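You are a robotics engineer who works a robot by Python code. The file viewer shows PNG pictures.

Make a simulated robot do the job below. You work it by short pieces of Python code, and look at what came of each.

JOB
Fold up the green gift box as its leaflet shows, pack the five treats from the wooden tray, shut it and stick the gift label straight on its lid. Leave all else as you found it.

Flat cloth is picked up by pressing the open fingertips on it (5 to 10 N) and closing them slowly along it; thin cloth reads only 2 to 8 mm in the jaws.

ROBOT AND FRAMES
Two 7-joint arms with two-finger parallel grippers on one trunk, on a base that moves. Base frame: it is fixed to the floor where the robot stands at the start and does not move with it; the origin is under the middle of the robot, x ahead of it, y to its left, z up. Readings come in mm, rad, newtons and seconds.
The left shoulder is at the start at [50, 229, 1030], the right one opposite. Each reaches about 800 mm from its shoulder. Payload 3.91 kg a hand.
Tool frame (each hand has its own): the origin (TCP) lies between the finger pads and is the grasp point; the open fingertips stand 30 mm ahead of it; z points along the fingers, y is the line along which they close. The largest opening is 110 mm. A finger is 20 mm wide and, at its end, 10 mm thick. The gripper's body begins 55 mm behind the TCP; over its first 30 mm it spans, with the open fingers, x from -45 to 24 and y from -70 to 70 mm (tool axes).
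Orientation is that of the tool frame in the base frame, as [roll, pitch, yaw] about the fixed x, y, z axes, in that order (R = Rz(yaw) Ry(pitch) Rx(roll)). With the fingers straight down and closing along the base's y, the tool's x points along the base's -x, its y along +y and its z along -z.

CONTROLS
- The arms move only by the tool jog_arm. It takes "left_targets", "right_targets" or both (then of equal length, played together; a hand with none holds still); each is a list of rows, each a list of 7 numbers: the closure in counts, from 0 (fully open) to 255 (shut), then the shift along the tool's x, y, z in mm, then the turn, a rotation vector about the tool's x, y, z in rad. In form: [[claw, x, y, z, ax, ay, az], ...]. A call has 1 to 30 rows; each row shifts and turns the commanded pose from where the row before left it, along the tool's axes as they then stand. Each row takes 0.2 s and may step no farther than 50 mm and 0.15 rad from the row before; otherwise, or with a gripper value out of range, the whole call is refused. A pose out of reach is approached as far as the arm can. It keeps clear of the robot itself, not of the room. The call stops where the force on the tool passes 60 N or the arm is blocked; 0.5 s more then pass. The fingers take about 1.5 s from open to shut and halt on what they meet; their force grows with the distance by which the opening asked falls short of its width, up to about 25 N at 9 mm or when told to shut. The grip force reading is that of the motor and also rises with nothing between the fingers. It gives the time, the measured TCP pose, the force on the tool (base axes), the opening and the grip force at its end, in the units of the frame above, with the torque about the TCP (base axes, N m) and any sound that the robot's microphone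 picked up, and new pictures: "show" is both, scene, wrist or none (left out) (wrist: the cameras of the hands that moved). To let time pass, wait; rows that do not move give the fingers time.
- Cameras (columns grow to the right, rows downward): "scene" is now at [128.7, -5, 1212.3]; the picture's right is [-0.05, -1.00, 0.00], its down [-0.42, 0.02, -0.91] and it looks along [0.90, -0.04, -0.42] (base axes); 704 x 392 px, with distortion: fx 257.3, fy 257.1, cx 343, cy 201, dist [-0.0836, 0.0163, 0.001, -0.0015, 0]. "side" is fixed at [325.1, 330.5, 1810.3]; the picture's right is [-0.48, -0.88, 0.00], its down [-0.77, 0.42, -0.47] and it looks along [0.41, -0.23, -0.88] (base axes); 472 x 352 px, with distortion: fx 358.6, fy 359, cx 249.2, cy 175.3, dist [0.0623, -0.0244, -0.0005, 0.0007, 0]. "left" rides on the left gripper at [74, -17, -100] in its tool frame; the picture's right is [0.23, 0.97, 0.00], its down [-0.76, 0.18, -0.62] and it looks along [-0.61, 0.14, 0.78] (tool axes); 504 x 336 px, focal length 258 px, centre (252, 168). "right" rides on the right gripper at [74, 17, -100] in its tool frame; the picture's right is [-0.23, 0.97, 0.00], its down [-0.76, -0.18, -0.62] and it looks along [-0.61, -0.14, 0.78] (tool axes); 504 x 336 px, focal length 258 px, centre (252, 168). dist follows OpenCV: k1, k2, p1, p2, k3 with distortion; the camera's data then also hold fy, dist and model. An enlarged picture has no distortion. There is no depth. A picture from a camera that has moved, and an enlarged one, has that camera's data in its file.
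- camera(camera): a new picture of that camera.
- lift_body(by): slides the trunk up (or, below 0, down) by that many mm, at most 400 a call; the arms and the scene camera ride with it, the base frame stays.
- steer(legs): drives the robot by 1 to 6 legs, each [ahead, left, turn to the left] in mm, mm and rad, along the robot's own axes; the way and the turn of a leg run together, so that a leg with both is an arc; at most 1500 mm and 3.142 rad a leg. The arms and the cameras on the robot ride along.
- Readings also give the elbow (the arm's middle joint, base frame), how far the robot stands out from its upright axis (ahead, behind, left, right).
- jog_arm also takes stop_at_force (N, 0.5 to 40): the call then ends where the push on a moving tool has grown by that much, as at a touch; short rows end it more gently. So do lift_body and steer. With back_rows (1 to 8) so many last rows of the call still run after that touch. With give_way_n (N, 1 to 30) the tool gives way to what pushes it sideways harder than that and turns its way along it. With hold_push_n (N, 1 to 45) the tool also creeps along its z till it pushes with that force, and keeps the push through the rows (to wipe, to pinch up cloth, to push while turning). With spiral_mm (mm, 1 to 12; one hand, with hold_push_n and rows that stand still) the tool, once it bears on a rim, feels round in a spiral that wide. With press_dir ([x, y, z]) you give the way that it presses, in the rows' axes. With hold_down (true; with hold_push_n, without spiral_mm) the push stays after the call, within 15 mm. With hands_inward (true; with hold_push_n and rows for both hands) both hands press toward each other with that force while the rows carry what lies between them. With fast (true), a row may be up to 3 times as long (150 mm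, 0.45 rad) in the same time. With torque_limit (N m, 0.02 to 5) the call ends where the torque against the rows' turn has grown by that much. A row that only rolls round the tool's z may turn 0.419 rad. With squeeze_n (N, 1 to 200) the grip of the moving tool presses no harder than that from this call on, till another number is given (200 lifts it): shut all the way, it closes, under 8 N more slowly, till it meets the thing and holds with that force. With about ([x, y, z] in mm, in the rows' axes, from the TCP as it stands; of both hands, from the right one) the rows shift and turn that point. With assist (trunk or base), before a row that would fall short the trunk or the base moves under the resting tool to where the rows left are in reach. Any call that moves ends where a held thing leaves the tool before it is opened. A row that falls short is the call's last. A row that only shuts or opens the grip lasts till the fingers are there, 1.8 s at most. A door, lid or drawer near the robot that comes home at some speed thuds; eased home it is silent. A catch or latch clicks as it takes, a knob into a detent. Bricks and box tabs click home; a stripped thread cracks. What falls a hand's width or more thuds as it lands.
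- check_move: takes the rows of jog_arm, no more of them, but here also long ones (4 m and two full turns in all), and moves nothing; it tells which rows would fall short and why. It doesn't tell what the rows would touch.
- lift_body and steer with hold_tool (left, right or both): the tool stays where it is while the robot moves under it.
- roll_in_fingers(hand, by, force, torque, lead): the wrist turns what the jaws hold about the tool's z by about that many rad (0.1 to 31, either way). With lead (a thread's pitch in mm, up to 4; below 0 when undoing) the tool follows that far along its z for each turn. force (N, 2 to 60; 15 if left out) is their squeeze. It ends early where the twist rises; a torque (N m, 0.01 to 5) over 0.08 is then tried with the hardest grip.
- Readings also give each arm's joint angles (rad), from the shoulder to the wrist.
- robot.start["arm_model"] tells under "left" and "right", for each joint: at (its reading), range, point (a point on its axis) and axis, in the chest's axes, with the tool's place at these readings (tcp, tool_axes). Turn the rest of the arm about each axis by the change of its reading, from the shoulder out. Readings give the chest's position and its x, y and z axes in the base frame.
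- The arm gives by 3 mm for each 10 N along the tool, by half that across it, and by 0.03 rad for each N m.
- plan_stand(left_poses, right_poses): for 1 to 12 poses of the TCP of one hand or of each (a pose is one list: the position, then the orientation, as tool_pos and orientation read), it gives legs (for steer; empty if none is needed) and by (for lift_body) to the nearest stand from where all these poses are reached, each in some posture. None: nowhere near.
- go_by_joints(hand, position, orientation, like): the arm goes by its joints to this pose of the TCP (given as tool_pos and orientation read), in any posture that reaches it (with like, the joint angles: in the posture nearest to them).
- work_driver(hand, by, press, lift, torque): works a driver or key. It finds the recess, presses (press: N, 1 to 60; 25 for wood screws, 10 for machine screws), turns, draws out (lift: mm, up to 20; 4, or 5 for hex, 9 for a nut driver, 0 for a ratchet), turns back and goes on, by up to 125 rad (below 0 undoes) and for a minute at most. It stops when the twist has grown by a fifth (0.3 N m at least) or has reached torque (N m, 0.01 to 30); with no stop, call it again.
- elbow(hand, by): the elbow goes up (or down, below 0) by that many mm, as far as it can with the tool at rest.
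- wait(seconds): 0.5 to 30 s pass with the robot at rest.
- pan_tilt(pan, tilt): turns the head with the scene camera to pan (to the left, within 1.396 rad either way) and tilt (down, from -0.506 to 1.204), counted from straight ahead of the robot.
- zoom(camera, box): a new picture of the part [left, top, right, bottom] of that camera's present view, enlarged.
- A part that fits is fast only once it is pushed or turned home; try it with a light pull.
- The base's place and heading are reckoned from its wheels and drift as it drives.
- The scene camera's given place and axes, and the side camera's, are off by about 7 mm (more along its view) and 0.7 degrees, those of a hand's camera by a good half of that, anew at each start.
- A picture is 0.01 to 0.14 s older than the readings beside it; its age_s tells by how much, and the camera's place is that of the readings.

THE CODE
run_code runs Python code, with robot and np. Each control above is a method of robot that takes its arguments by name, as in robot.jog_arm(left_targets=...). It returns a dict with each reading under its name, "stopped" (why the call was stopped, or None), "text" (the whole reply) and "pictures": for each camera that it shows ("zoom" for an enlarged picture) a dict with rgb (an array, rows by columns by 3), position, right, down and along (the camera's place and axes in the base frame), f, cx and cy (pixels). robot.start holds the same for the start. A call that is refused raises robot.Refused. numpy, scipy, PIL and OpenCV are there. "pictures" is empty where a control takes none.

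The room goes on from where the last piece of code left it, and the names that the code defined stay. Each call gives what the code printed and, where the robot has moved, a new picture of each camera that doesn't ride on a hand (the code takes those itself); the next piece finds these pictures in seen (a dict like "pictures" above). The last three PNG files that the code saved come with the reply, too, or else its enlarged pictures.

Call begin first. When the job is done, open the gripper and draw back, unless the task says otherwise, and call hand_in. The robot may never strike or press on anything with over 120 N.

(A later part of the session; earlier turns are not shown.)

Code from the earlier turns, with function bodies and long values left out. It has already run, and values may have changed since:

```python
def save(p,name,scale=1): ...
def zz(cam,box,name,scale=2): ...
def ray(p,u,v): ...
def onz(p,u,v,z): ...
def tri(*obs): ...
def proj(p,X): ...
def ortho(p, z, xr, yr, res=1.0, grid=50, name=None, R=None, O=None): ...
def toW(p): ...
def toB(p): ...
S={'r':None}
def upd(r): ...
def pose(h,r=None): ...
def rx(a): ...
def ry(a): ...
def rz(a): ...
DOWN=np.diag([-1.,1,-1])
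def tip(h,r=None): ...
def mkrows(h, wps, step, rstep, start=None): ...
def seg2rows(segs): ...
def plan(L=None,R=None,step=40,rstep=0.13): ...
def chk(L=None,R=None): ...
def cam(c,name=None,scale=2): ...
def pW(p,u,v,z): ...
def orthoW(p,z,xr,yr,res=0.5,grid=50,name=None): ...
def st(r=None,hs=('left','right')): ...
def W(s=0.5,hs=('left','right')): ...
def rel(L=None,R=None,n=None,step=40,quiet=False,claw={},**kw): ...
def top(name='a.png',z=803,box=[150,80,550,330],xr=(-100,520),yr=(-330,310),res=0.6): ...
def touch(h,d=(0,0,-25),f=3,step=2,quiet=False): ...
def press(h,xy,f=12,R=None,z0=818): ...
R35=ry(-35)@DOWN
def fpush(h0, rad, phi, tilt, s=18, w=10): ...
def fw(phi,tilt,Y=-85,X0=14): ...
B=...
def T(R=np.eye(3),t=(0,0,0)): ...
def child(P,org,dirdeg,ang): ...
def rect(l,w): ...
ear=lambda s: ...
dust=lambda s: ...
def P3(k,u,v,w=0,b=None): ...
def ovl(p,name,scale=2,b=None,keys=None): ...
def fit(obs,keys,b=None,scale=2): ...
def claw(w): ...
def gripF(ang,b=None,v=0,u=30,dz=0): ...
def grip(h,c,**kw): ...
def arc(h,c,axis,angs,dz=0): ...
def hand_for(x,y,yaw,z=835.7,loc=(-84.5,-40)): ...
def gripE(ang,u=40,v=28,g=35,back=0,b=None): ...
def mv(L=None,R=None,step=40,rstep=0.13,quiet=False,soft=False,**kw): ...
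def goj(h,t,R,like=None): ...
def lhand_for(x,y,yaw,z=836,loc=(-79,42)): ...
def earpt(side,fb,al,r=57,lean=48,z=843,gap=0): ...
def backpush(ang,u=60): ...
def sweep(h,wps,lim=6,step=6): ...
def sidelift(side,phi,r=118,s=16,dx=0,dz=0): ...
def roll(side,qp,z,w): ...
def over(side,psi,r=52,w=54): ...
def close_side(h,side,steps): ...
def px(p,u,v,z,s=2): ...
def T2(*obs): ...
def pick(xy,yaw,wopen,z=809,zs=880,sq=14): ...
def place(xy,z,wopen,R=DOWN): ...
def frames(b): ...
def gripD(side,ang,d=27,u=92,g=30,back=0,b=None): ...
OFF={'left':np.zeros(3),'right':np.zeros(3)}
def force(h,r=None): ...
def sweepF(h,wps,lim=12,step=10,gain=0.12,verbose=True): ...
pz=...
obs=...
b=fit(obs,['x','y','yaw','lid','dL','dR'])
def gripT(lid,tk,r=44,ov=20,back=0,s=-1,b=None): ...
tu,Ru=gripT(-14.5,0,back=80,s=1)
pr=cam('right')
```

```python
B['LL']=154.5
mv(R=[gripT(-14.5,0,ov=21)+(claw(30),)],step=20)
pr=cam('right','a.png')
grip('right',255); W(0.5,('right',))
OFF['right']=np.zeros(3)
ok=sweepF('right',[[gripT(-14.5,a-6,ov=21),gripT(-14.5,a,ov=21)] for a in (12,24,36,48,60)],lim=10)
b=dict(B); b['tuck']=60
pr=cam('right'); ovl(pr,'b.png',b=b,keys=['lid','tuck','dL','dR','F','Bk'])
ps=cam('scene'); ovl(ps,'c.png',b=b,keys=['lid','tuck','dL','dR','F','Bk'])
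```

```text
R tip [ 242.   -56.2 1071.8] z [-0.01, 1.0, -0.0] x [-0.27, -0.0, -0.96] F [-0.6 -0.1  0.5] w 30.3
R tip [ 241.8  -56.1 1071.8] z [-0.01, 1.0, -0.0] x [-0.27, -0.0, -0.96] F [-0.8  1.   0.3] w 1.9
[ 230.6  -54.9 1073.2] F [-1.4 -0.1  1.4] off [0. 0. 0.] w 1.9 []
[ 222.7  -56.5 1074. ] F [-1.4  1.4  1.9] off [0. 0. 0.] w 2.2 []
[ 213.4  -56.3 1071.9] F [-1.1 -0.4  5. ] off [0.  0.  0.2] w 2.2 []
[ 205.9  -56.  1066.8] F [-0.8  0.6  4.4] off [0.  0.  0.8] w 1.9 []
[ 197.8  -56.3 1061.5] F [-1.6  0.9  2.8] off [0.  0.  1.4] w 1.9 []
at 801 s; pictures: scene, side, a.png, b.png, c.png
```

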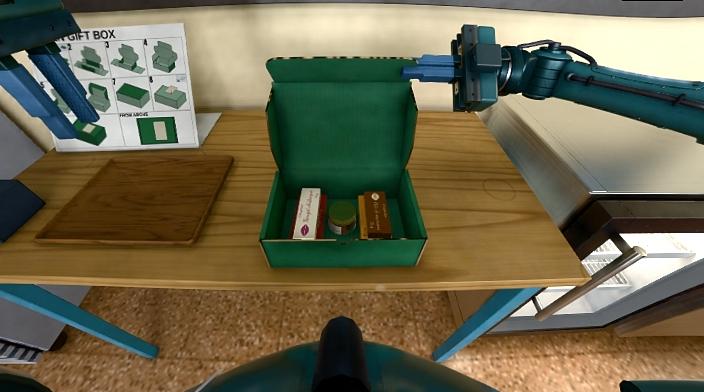

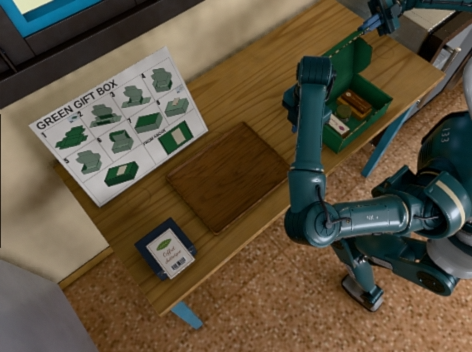

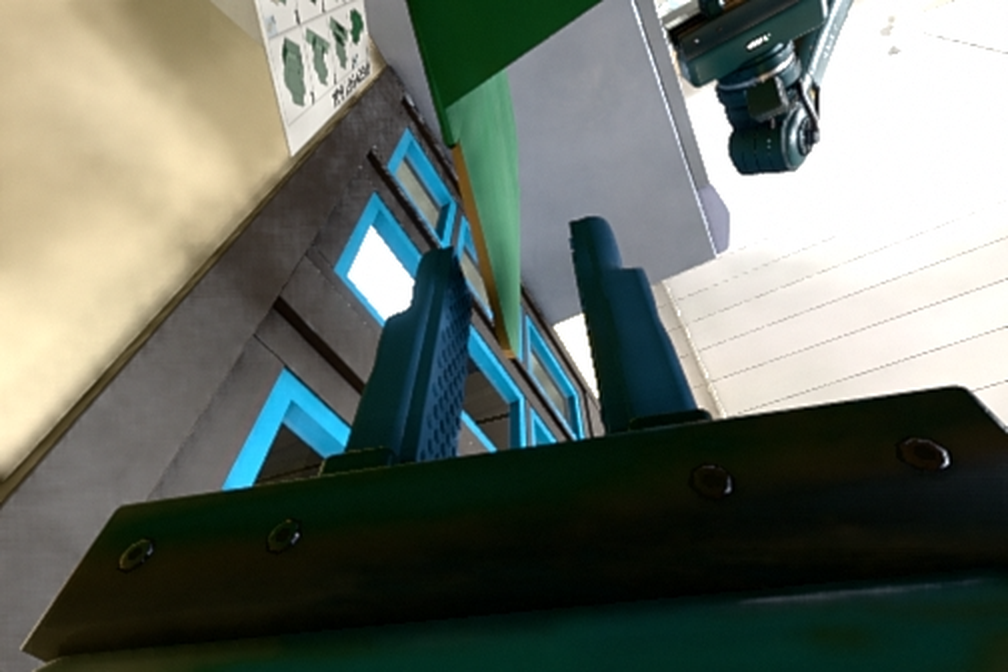

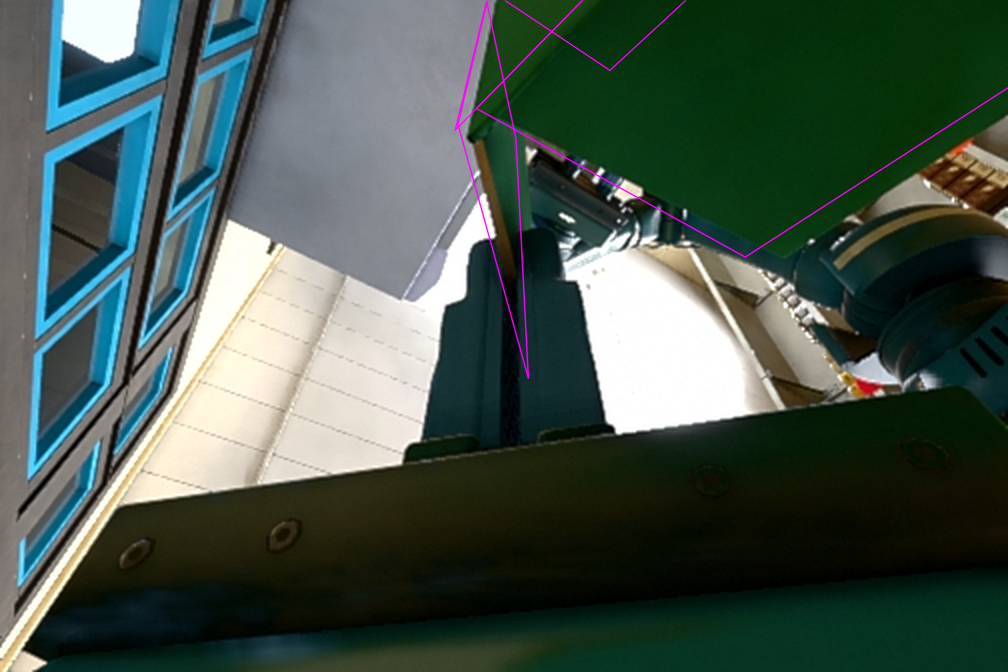

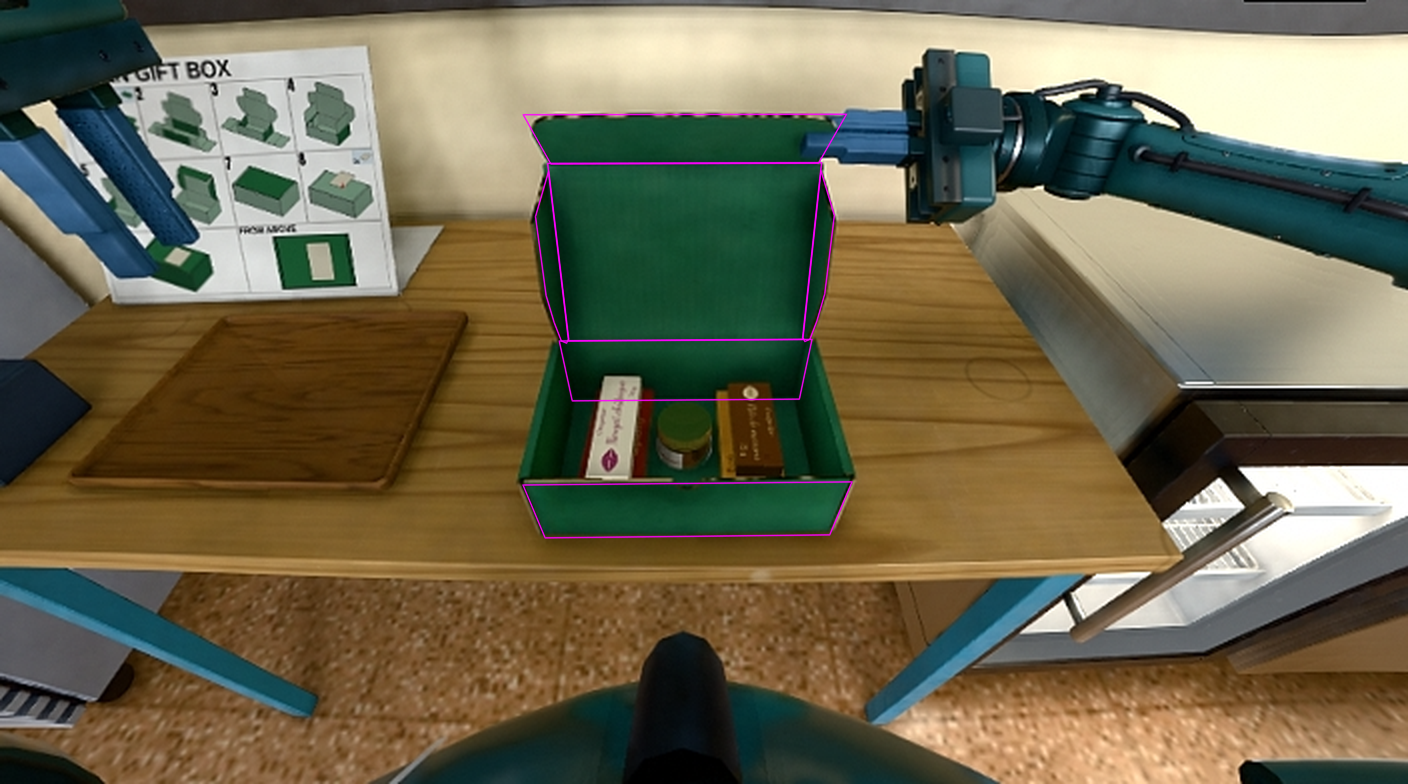

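```python
G=lambda l,t: gripT(l,t,ov=21)
ok=sweepF('right',[[G(-14.5,66),G(-14.5,72)],[G(-14.5,79),G(-14.5,85)]]+[[G(l-5,85),G(l,85)] for l in (-4,6,16,26)],lim=8)
b=dict(B); b['tuck']=85; b['lid']=26
pr=cam('right'); ovl(pr,'a.png',b=b,keys=['lid','tuck','dL','dR','F','Bk'])
pz=zz('scene',[220,40,470,280],'b.png'); ovl(pz,'c.png',b=b,keys=['lid','tuck','dL','dR','F','Bk'])
```

```text
[ 191.8  -56.6 1055.1] F [-1.4  1.5  0.6] off [-0.2  0.   1.7] w 1.9 []
[ 187.9  -56.3 1045.5] F [-1.9  0.5 -0.1] off [-0.2  0.2  1.7] w 1.9 []
[ 158.   -56.9 1043.7] F [ 0.2 -0.5 -3.3] off [-0.4  0.2  1.7] w 2.4 []
[ 129.9  -58.5 1034.9] F [ 0.1 -0.3 -1.9] off [-0.4  0.2  1.3] w 2.2 []
[ 104.9  -57.6 1023.2] F [ 0.1 -0.3 -1.9] off [-0.4  0.2  1.1] w 2.2 []
[  79.4  -56.5 1007.5] F [ 1.  -0.2 -1.6] off [-0.4  0.2  0.8] w 2.2 []
at 808 s; pictures: scene, side, a.png, b.png, c.png
```

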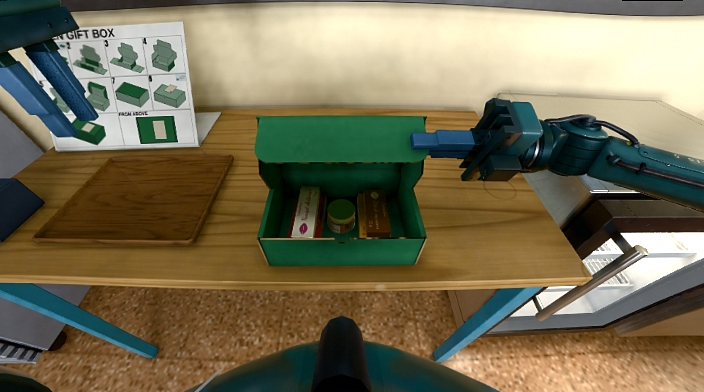

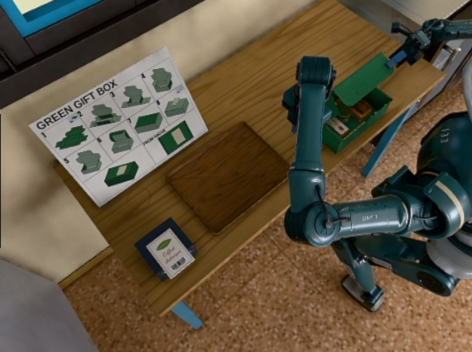

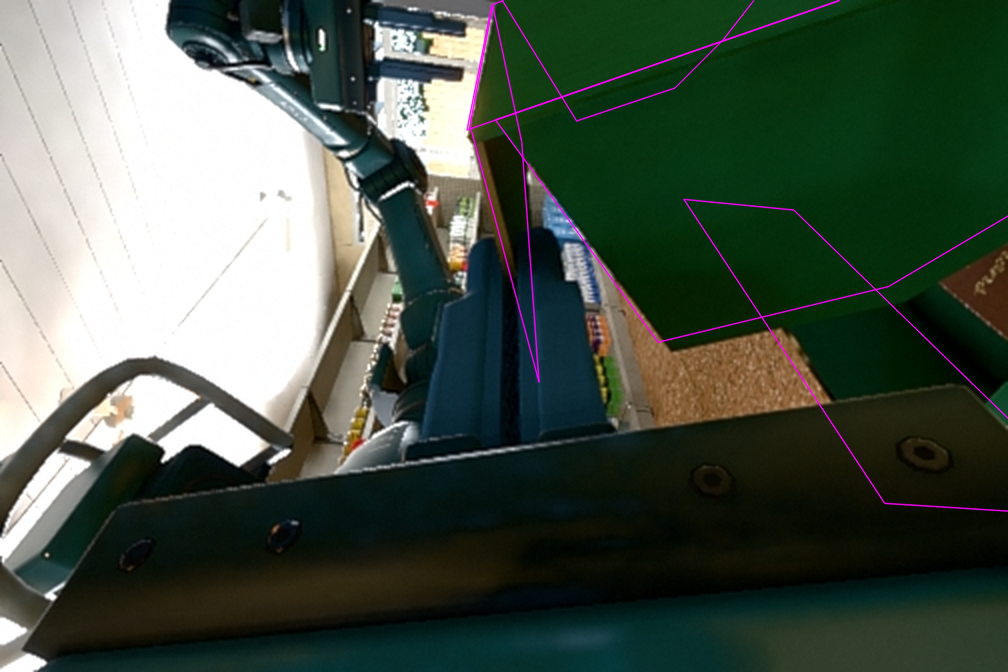

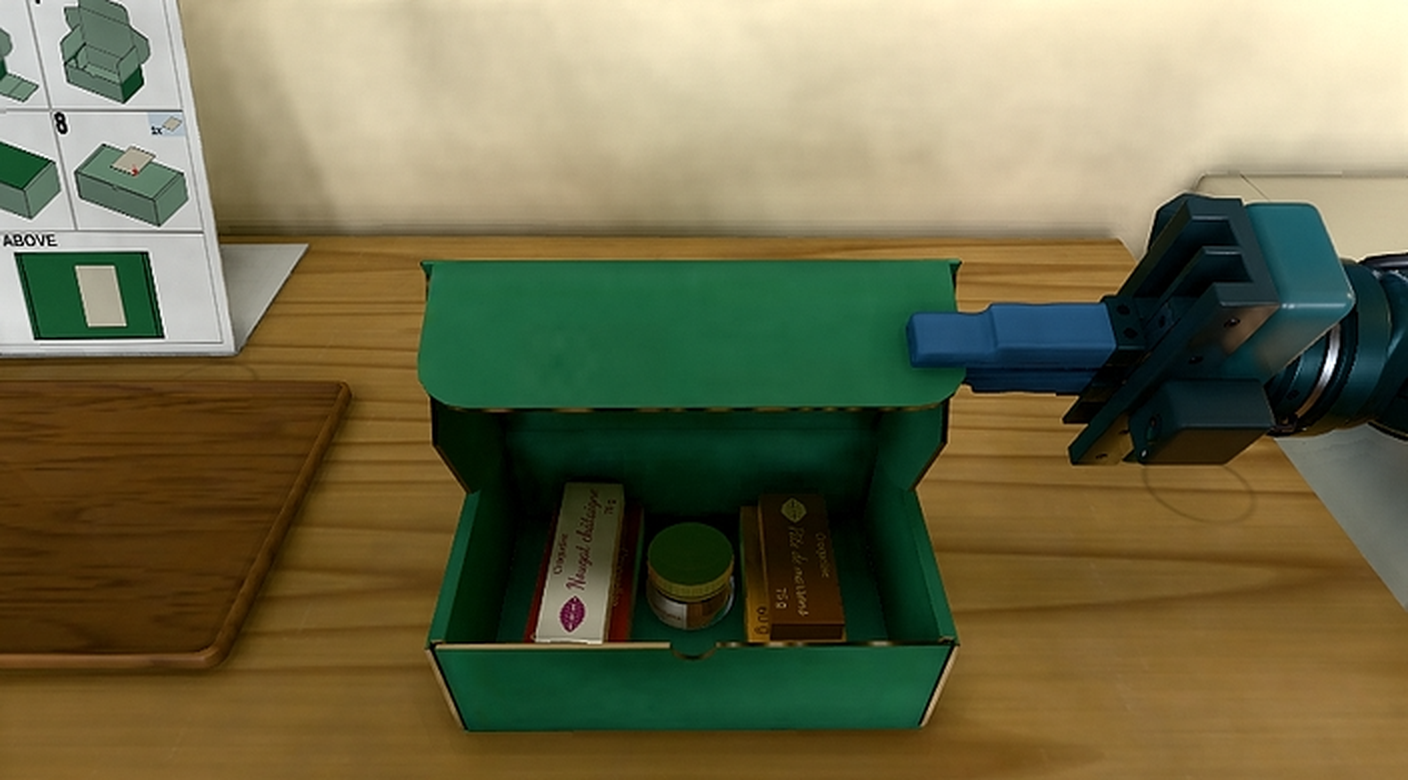

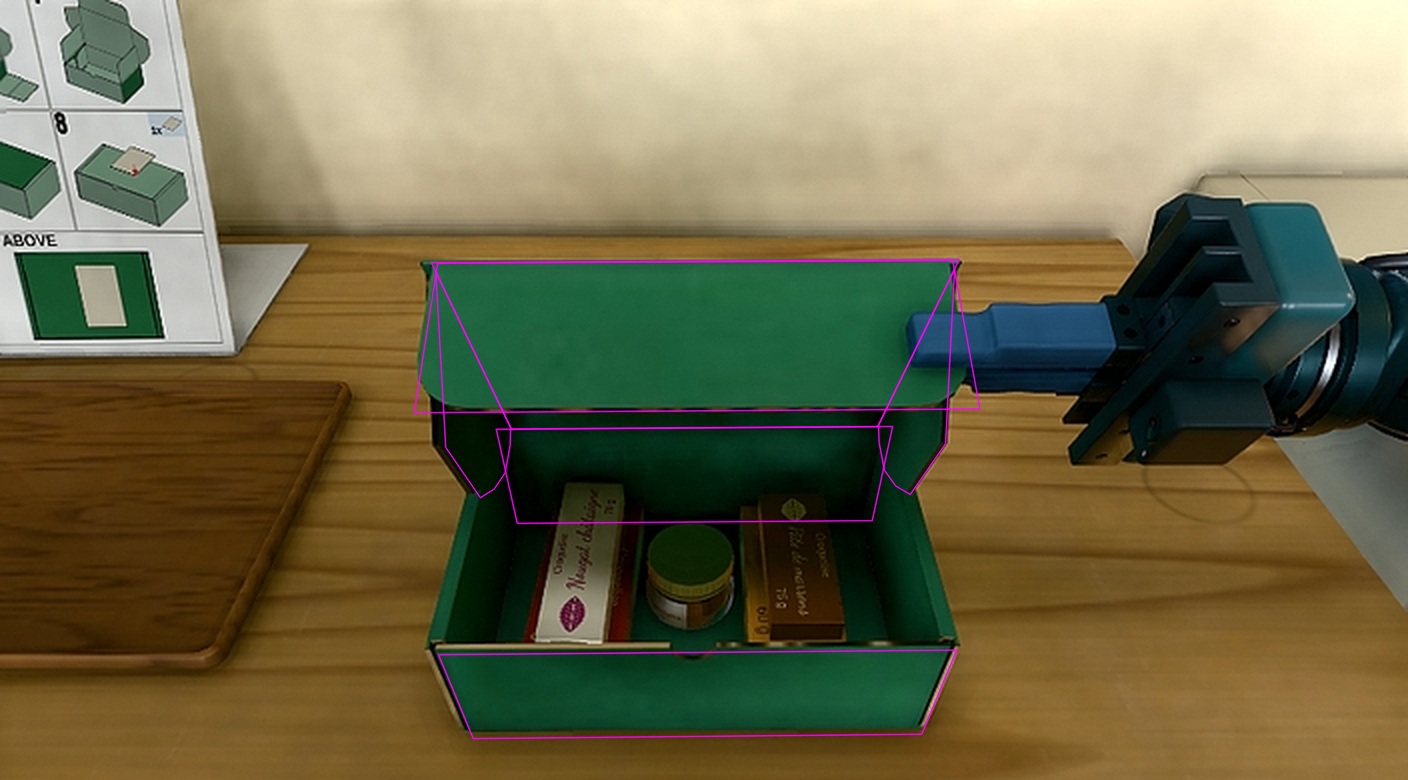

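```python
zz('scene',[245,155,315,215],'a.png'); zz('scene',[375,155,445,215],'b.png')
```

```text
at 808 s; pictures: a.png, b.png
```

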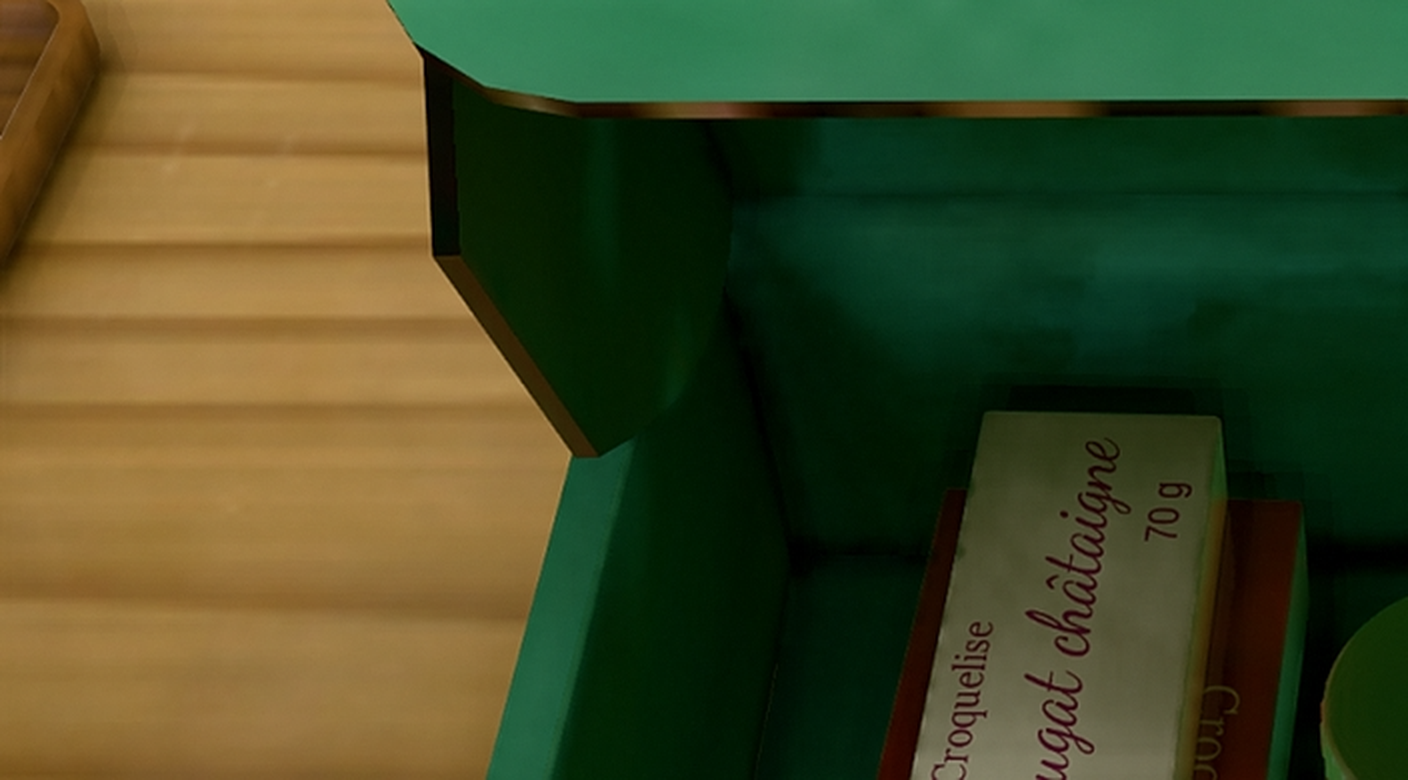

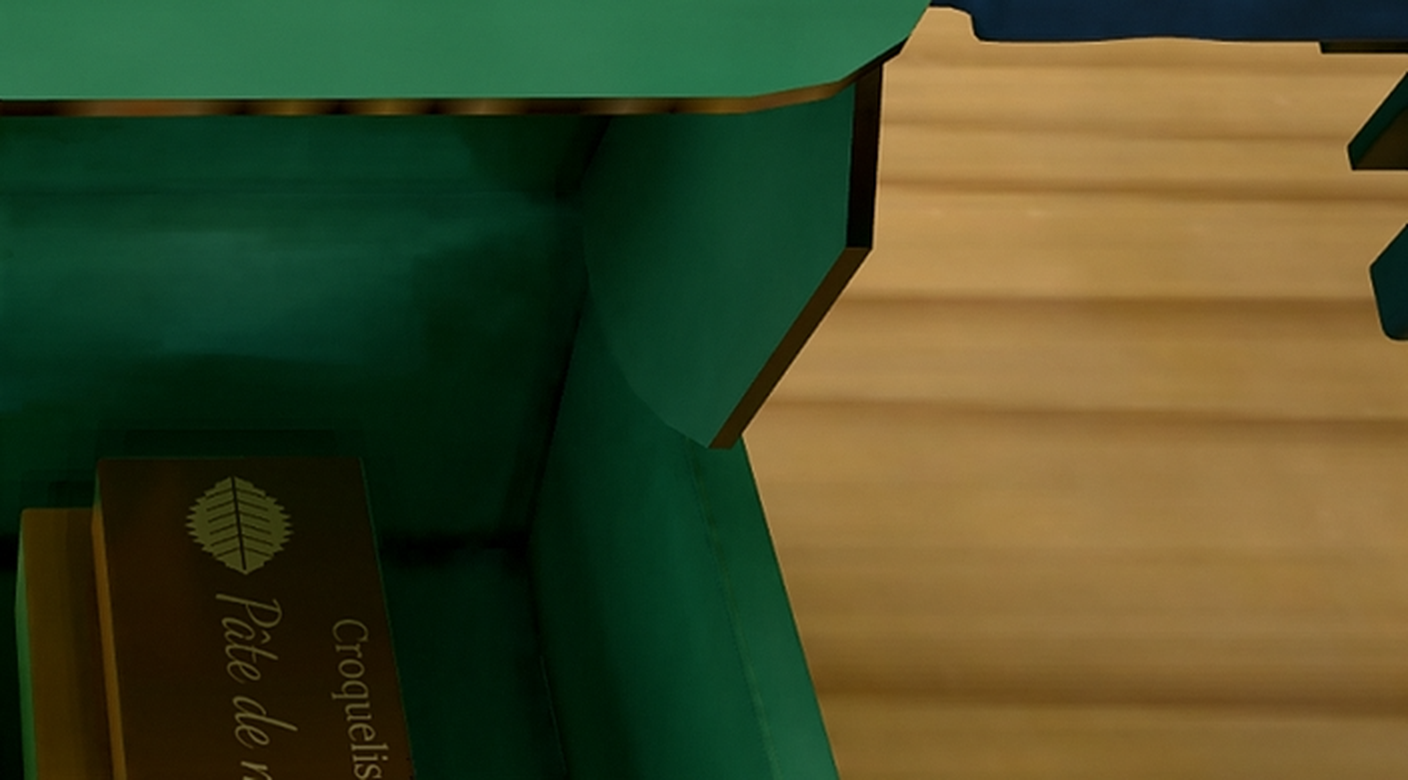

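```python
ok=sweepF('right',[[G(l-4,85),G(l,85)] for l in (34,42,49,56)],lim=6)
b=dict(B); b['tuck']=85; b['lid']=56
pr=cam('right'); ovl(pr,'a.png',b=b,keys=['lid','tuck','dL','dR','F','Bk'])
pz=zz('scene',[220,100,470,280],'b.png'); ovl(pz,'c.png',b=b,keys=['lid','tuck','dL','dR','F','Bk'])
print(S['r']['right_joint angles'],toW(S['r']['right_elbow']))
```

```text
[ 64.5 -56.9 989.4] F [0.8 1.4 2.5] off [-0.4  0.2  0.6] w 2.2 []
[ 49.4 -58.1 972.8] F [-0.5 -1.2  0.9] off [-0.4  0.2  0.9] w 2.2 []
[ 40.1 -58.6 956. ] F [-2.1 -0.4  2.9] off [-0.4  0.2  0.9] w 2.1 []
[ 33.4 -58.5 936.7] F [-3.3 -0.6  2.5] off [-0.7  0.2  1.3] w 2.1 []
[1.29, 1.307, -1.616, 2.178, 0.012, 0.714, -1.204] [-161.8 -494.8 1000.9]
at 813 s; pictures: scene, side, a.png, b.png, c.png
```

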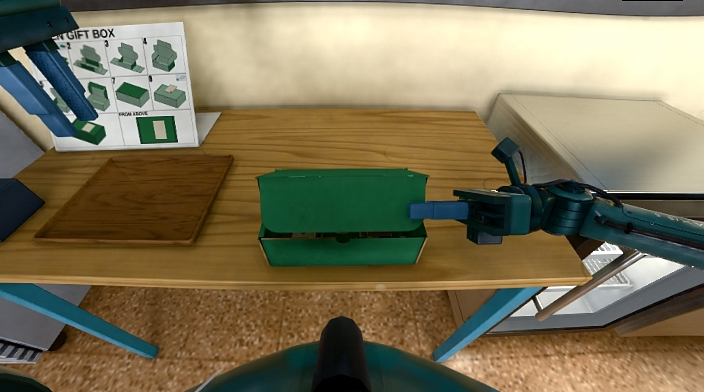

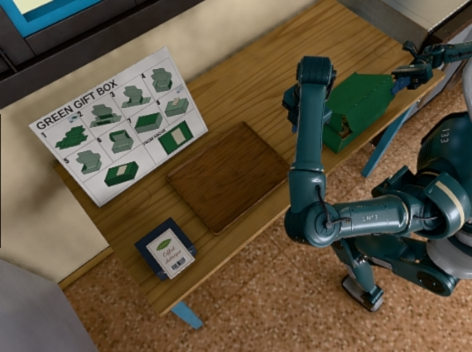

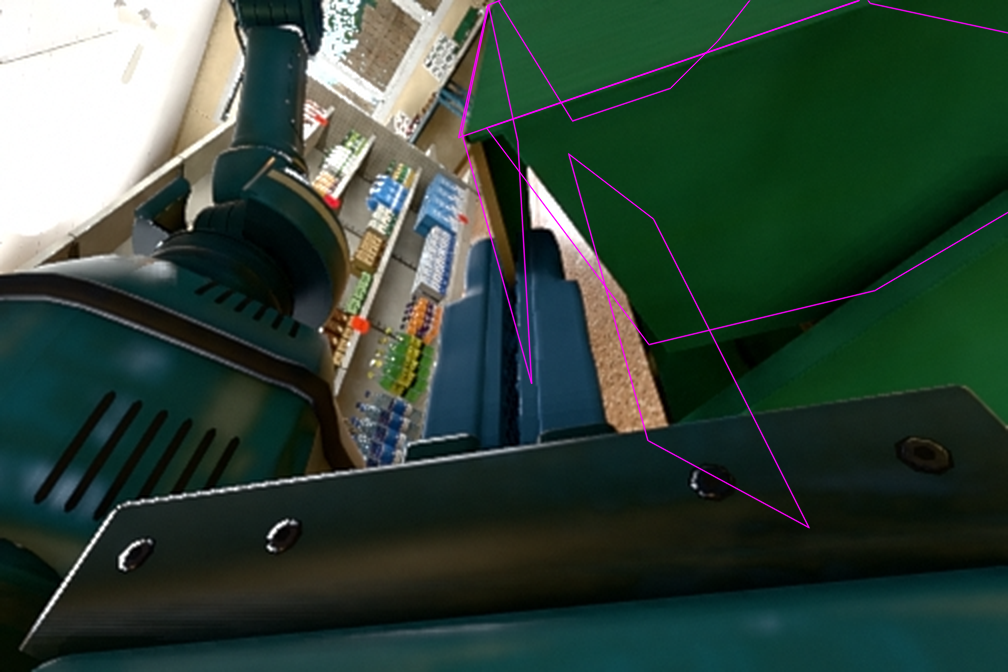

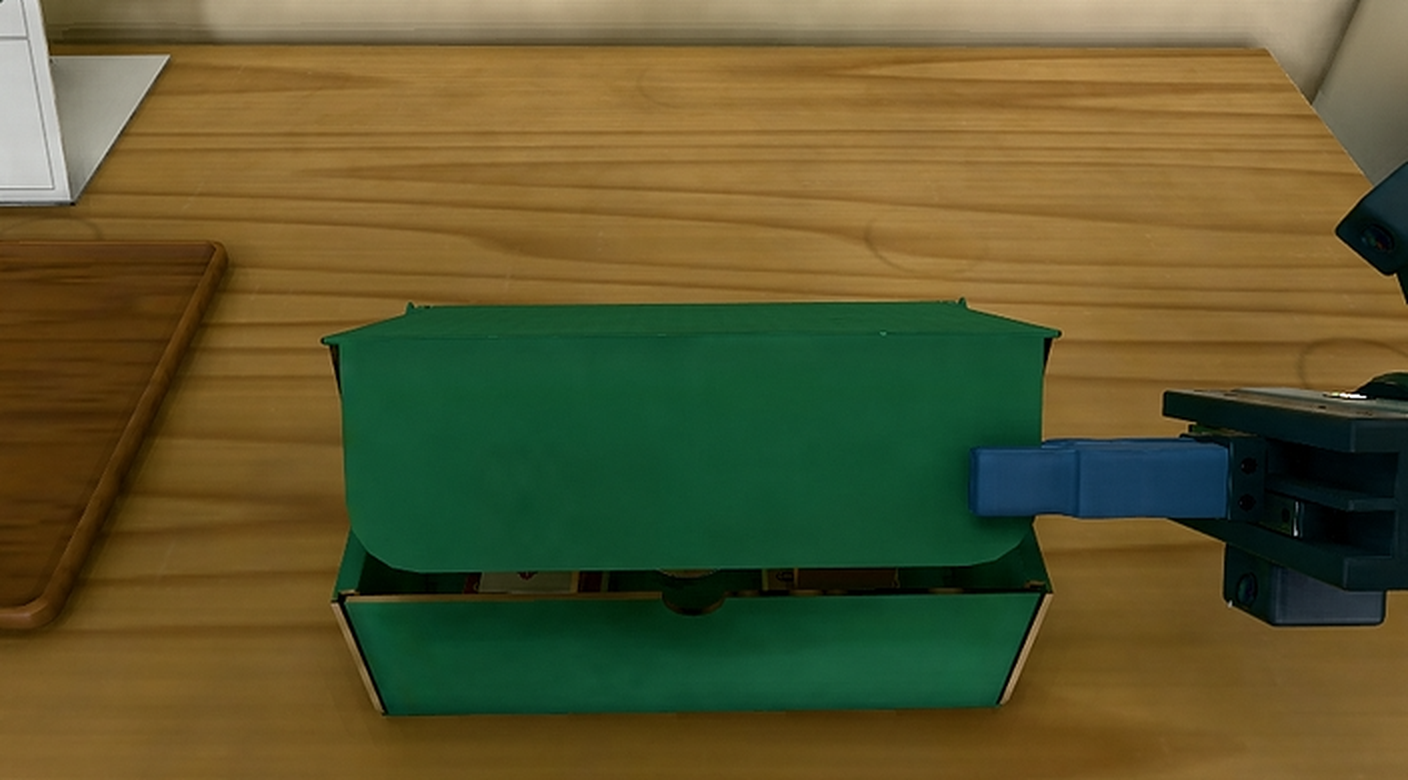

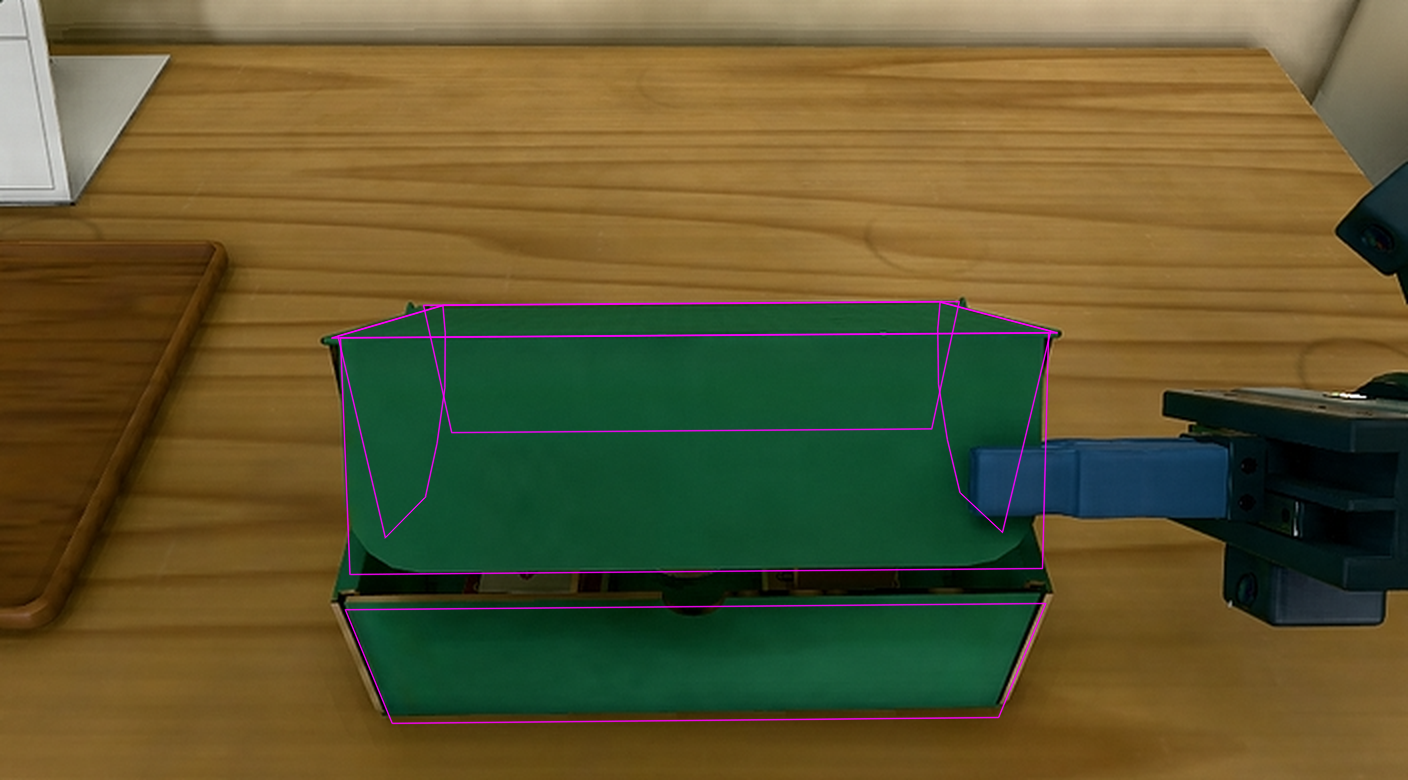

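```python
print(R35.round(2))
for q in [(346,598),(1041,592)]: print(px(pz,*q,881))
for q in [(386,715),(997,706)]: print(px(pz,*q,801))
for q in [(411,305),(962,300)]: print(px(pz,*q,882))
b=dict(B); b.update(lid=56,tuck=85)
obs=[(pz,'F',(79,-119),(346,598)),(pz,'F',(79,119),(1041,592)),(pz,'F',(0,-119),(386,715)),(pz,'F',(0,119),(997,706))]
b=fit(obs,['x','y','yaw'],b=b)
```

```text
[[-0.8  0.   0.6]
 [ 0.   1.   0. ]
 [-0.6  0.  -0.8]]
[ 26.5 147.3 881. ]
[ 28.9 -89.8 881. ]
[ 28.  150.3 801. ]
[ 31.9 -91.5 801. ]
[183.5 153.5 882. ]
[187.  -90.1 882. ]
{'x': 109.4, 'y': 30.1, 'yaw': 0.8} res mm [-0.7  0.4 -0.1 -0.3  2.2 -0.1 -1.4  0.6]
at 813 s; pictures: none, as the robot has not moved
```

```python
B0=dict(B)
B.update(x=108,y=30,yaw=0.7,LL=157,lid=56.3,tuck=85)
RL=rz(270)@DOWN
def lidtip(lid,u=95,v=70,gap=0):
    bb=dict(B); bb['lid']=lid
    c=P3('lid',u,v,-1.5,b=bb); return c+np.array([8,0,gap])
print(lidtip(56.3))
mv(L=[([90,280,1050],rz(150)@DOWN,255),([110,240,1050],rz(210)@DOWN),([116,200,1030],RL),(lidtip(56.3,gap=50),RL),(lidtip(56.3,gap=10),RL)])
print(S['r']['left_joint angles'])
pl=cam('left'); ovl(pl,'a.png',keys=['lid','tuck','dL','F','Bk']); save(pl,'b.png',2)
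```

```text
[119.3 100.  935.8]
L tip [120.6 101.3 944. ] z [0.0, 0.0, -1.0] x [-0.0, 1.0, 0.0] F [0.2 0.7 0.2] w 0.0
[2.388, 0.321, -2.189, 1.721, -0.819, 1.257, 2.602]
at 820 s; pictures: scene, side, a.png, b.png
```

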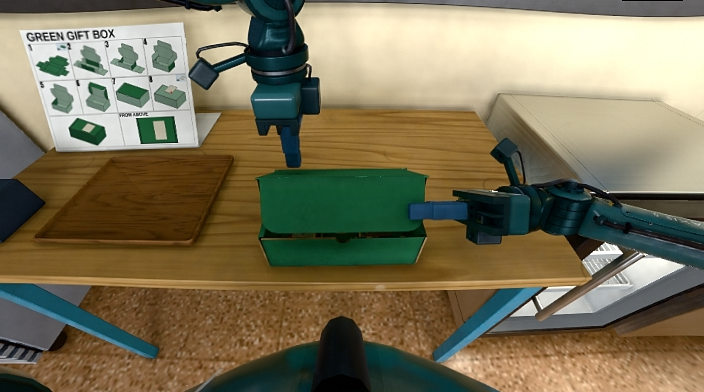

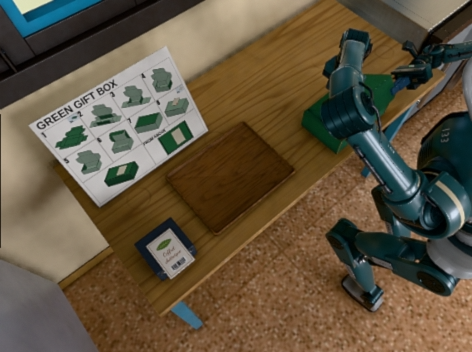

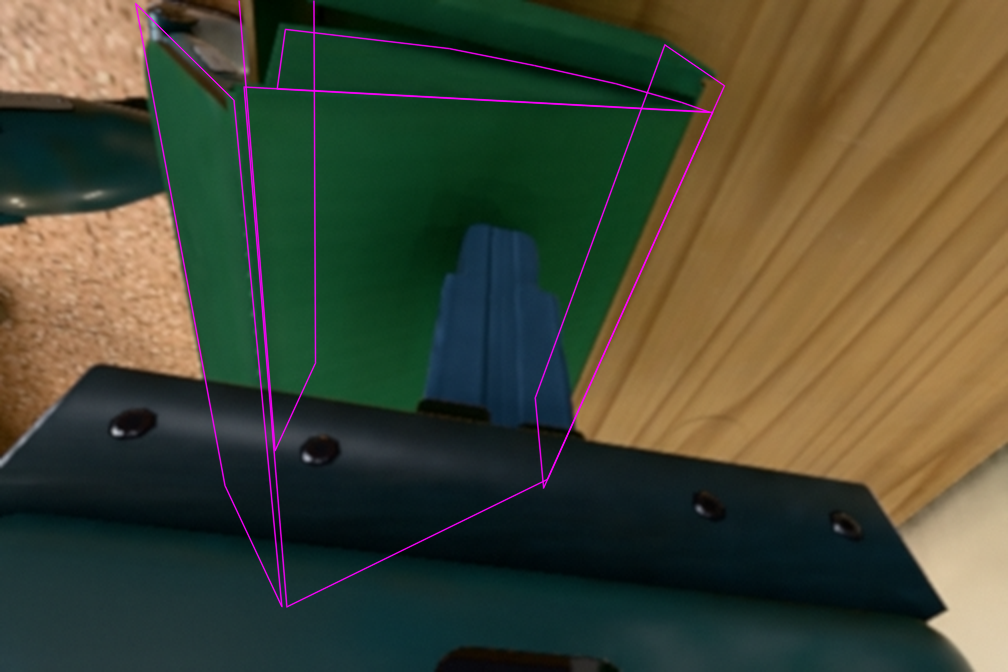

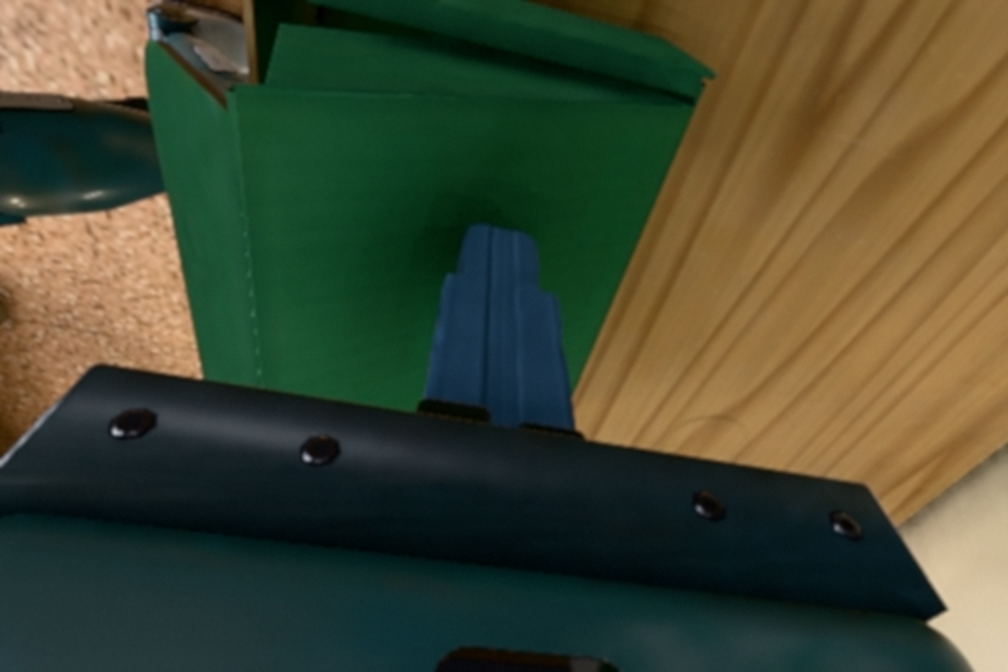

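```python
mv(L=[(lidtip(56.3,gap=1.5),RL)],step=5)
G=lambda l,t,back=0: gripT(l,t,ov=21,b=B0,back=back)
ok=sweepF('right',[[G(56,79),G(56,73)],[G(56,66),G(56,58)]],lim=7)
grip('right',claw(18)); W(0.5)
t,R=G(56,58,back=55)
mv(R=[(t+OFF['right'],R)],step=15)
B['tuck']=56
pl=cam('left'); ovl(pl,'a.png',keys=['lid','tuck','dL','F','Bk'])
pr=cam('right'); ovl(pr,'b.png',keys=['lid','tuck','dR','F','Bk'])
pz=zz('scene',[220,100,470,280],'c.png'); ovl(pz,'c.png',keys=['lid','tuck','F','Bk'])
```

```text
L tip [117.9 100.5 937.5] z [0.0, 0.0, -1.0] x [0.0, 1.0, 0.0] F [-0.1  0.2 -0.4] w 0.0
[ 24.4 -56.9 943. ] F [ 2.   1.  -0.4] off [-0.7  0.2  1.5] w 1.9 []
[ 21.5 -60.2 954.4] F [0.3 1.5 1.5] off [-0.4  0.2  1.5] w 2.0 []
L tip [118.3 100.4 937.7] z [0.0, -0.0, -1.0] x [0.0, 1.0, -0.0] F [ 0.5 -0.2  0.3] w 0.0
R tip [ 20.6 -59.  953. ] z [-0.02, 1.0, 0.0] x [0.92, 0.01, 0.39] F [ 0.5  0.5 -0.6] w 17.9
R tip [  20.8 -114.8  952.7] z [-0.01, 1.0, -0.0] x [0.92, 0.01, 0.39] F [-0.  -0.1  0. ] w 17.9
at 825 s; pictures: scene, side, a.png, b.png, c.png
```

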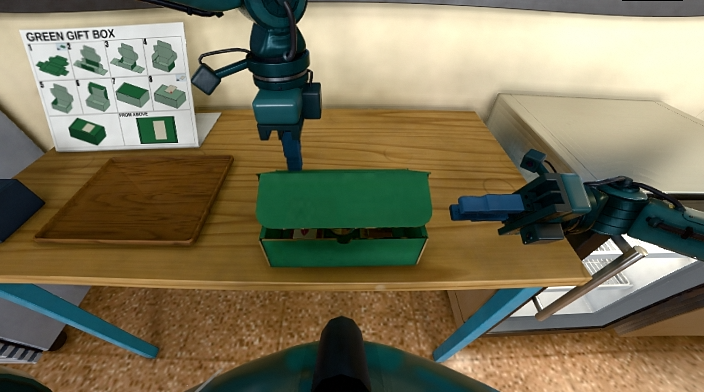

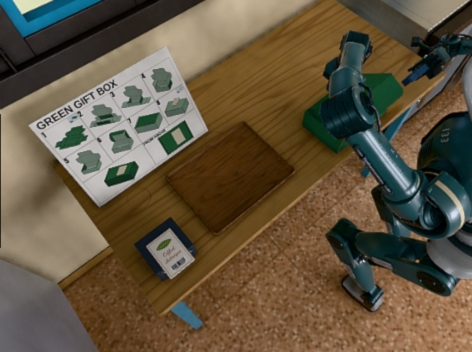

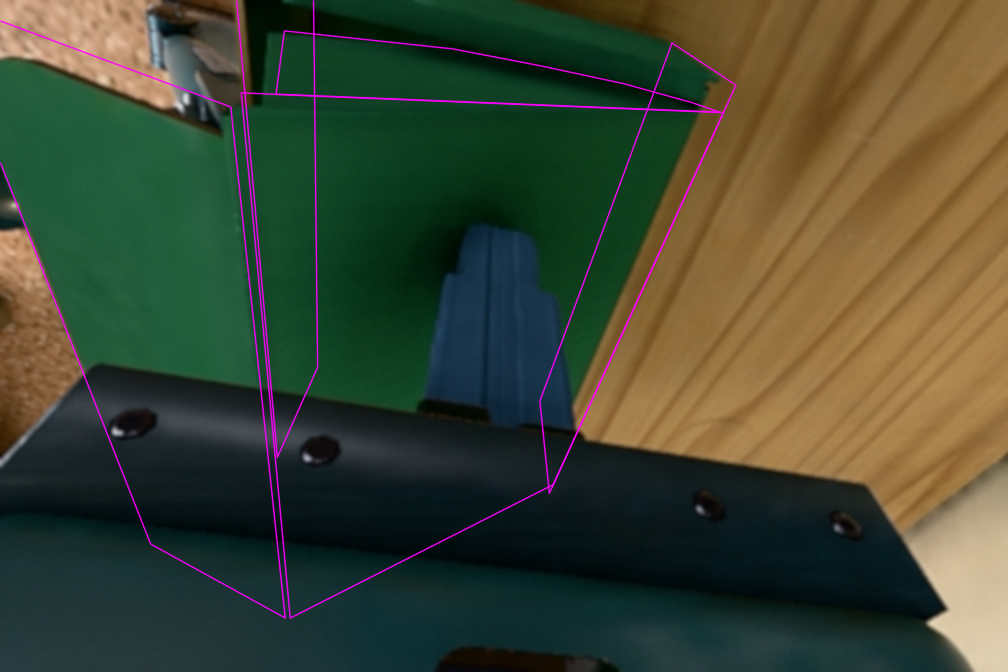

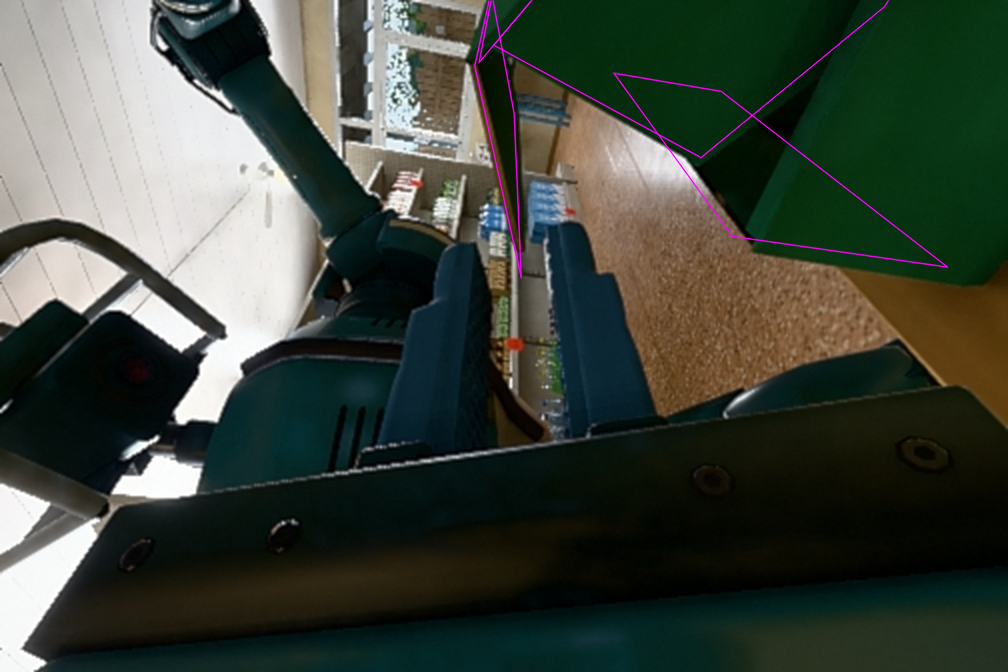

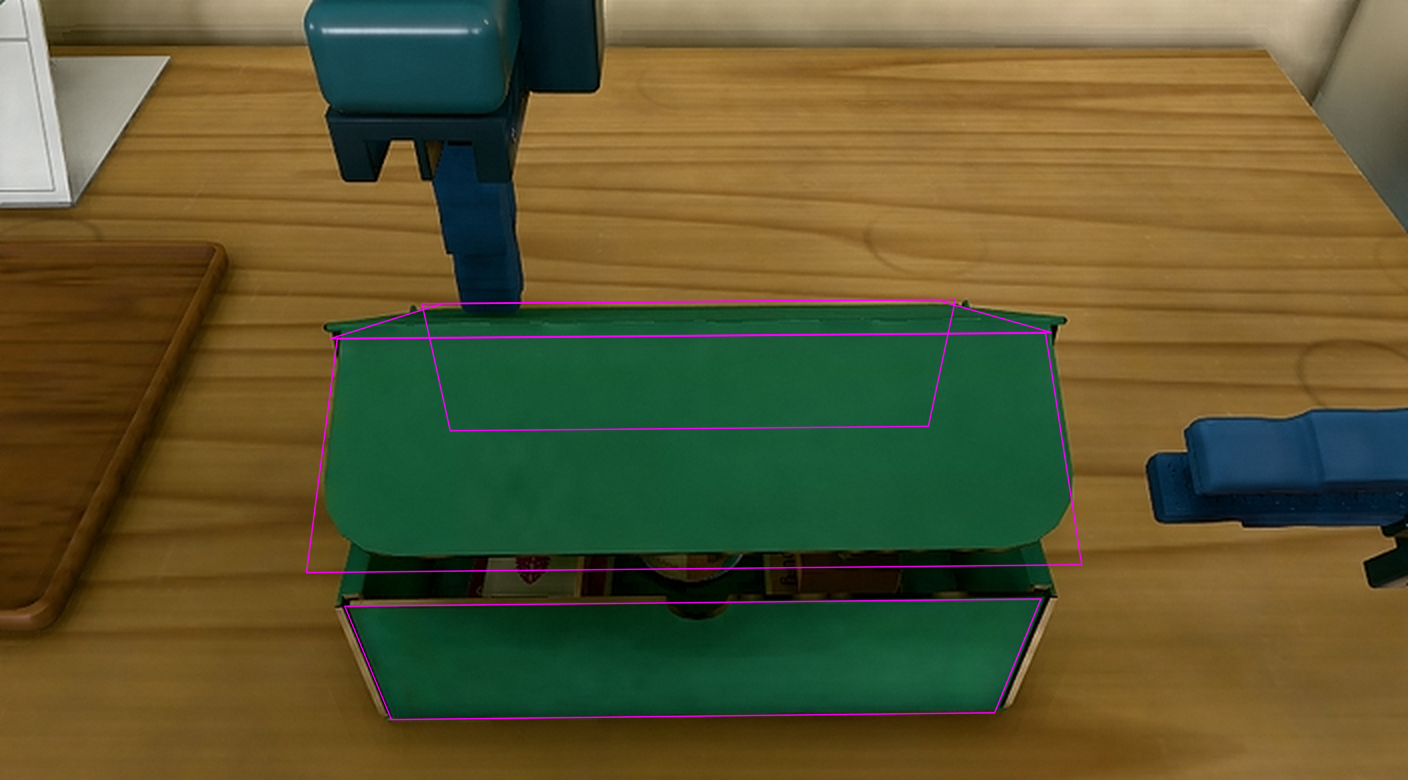

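```python
B.update(x=107,y=28.5,yaw=0.7,LL=155,lid=54.3,tuck=56)
R22=ry(-22)@DOWN; print(R22.round(2))
def tucktip(lid,tk,r,v=-8,gap=0):
    bb=dict(B); bb['lid']=lid; bb['tuck']=tk
    return P3('tuck',r,v,-1.5-gap,b=bb)+9*R22[:,0]
print(tucktip(54.3,56,60),tucktip(54.3,105,52),tucktip(66,105,52))
pre=[([10,-150,1010],rz(-70)@ry(-50)@DOWN,255),([0,-120,1020],rz(30)@R22)]
t,R=pose('right'); print(R.round(2))
```

```text
[[-0.9  0.   0.4]
 [ 0.   1.   0. ]
 [-0.4  0.  -0.9]]
[ -1.3  19.3 951.3] [ 35.2  19.7 922. ] [ 29.2  19.7 891.7]
[[ 0.9  0.4 -0. ]
 [ 0.   0.   1. ]
 [ 0.4 -0.9 -0. ]]
at 825 s; pictures: none, as the robot has not moved
```

```python
Rup=np.c_[[0,0,1.],[1,0,0],[0,1,0]]
print(np.linalg.det(Rup))
path=[([25,-150,980],Rup,255),([30,-170,1000],rz(-90)@DOWN),([10,-130,1010],rz(-45)@DOWN),([-5,-80,1005],ry(-12)@DOWN),(tucktip(54.3,56,60,gap=40),R22),(tucktip(54.3,56,60,gap=15),R22)]
chk(R=path+[(tucktip(54.3,105,52),R22),(tucktip(66,105,52),R22)])
mv(R=path)
print(S['r']['right_joint angles'])
pr=cam('right'); ovl(pr,'a.png',keys=['lid','tuck','F'])
pl=cam('left'); ovl(pl,'b.png',keys=['lid','tuck','dL','F','Bk'])
```

```text
1.0
every row is in reach
R tip [ -5.6  20.1 966. ] z [0.38, -0.0, -0.93] x [-0.93, 0.0, -0.38] F [ 0.1 -0.5  0.8] w 0.2
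[2.094, 0.267, -1.45, 2.217, -1.374, 1.62, -1.18]
at 834 s; pictures: scene, side, a.png, b.png
```

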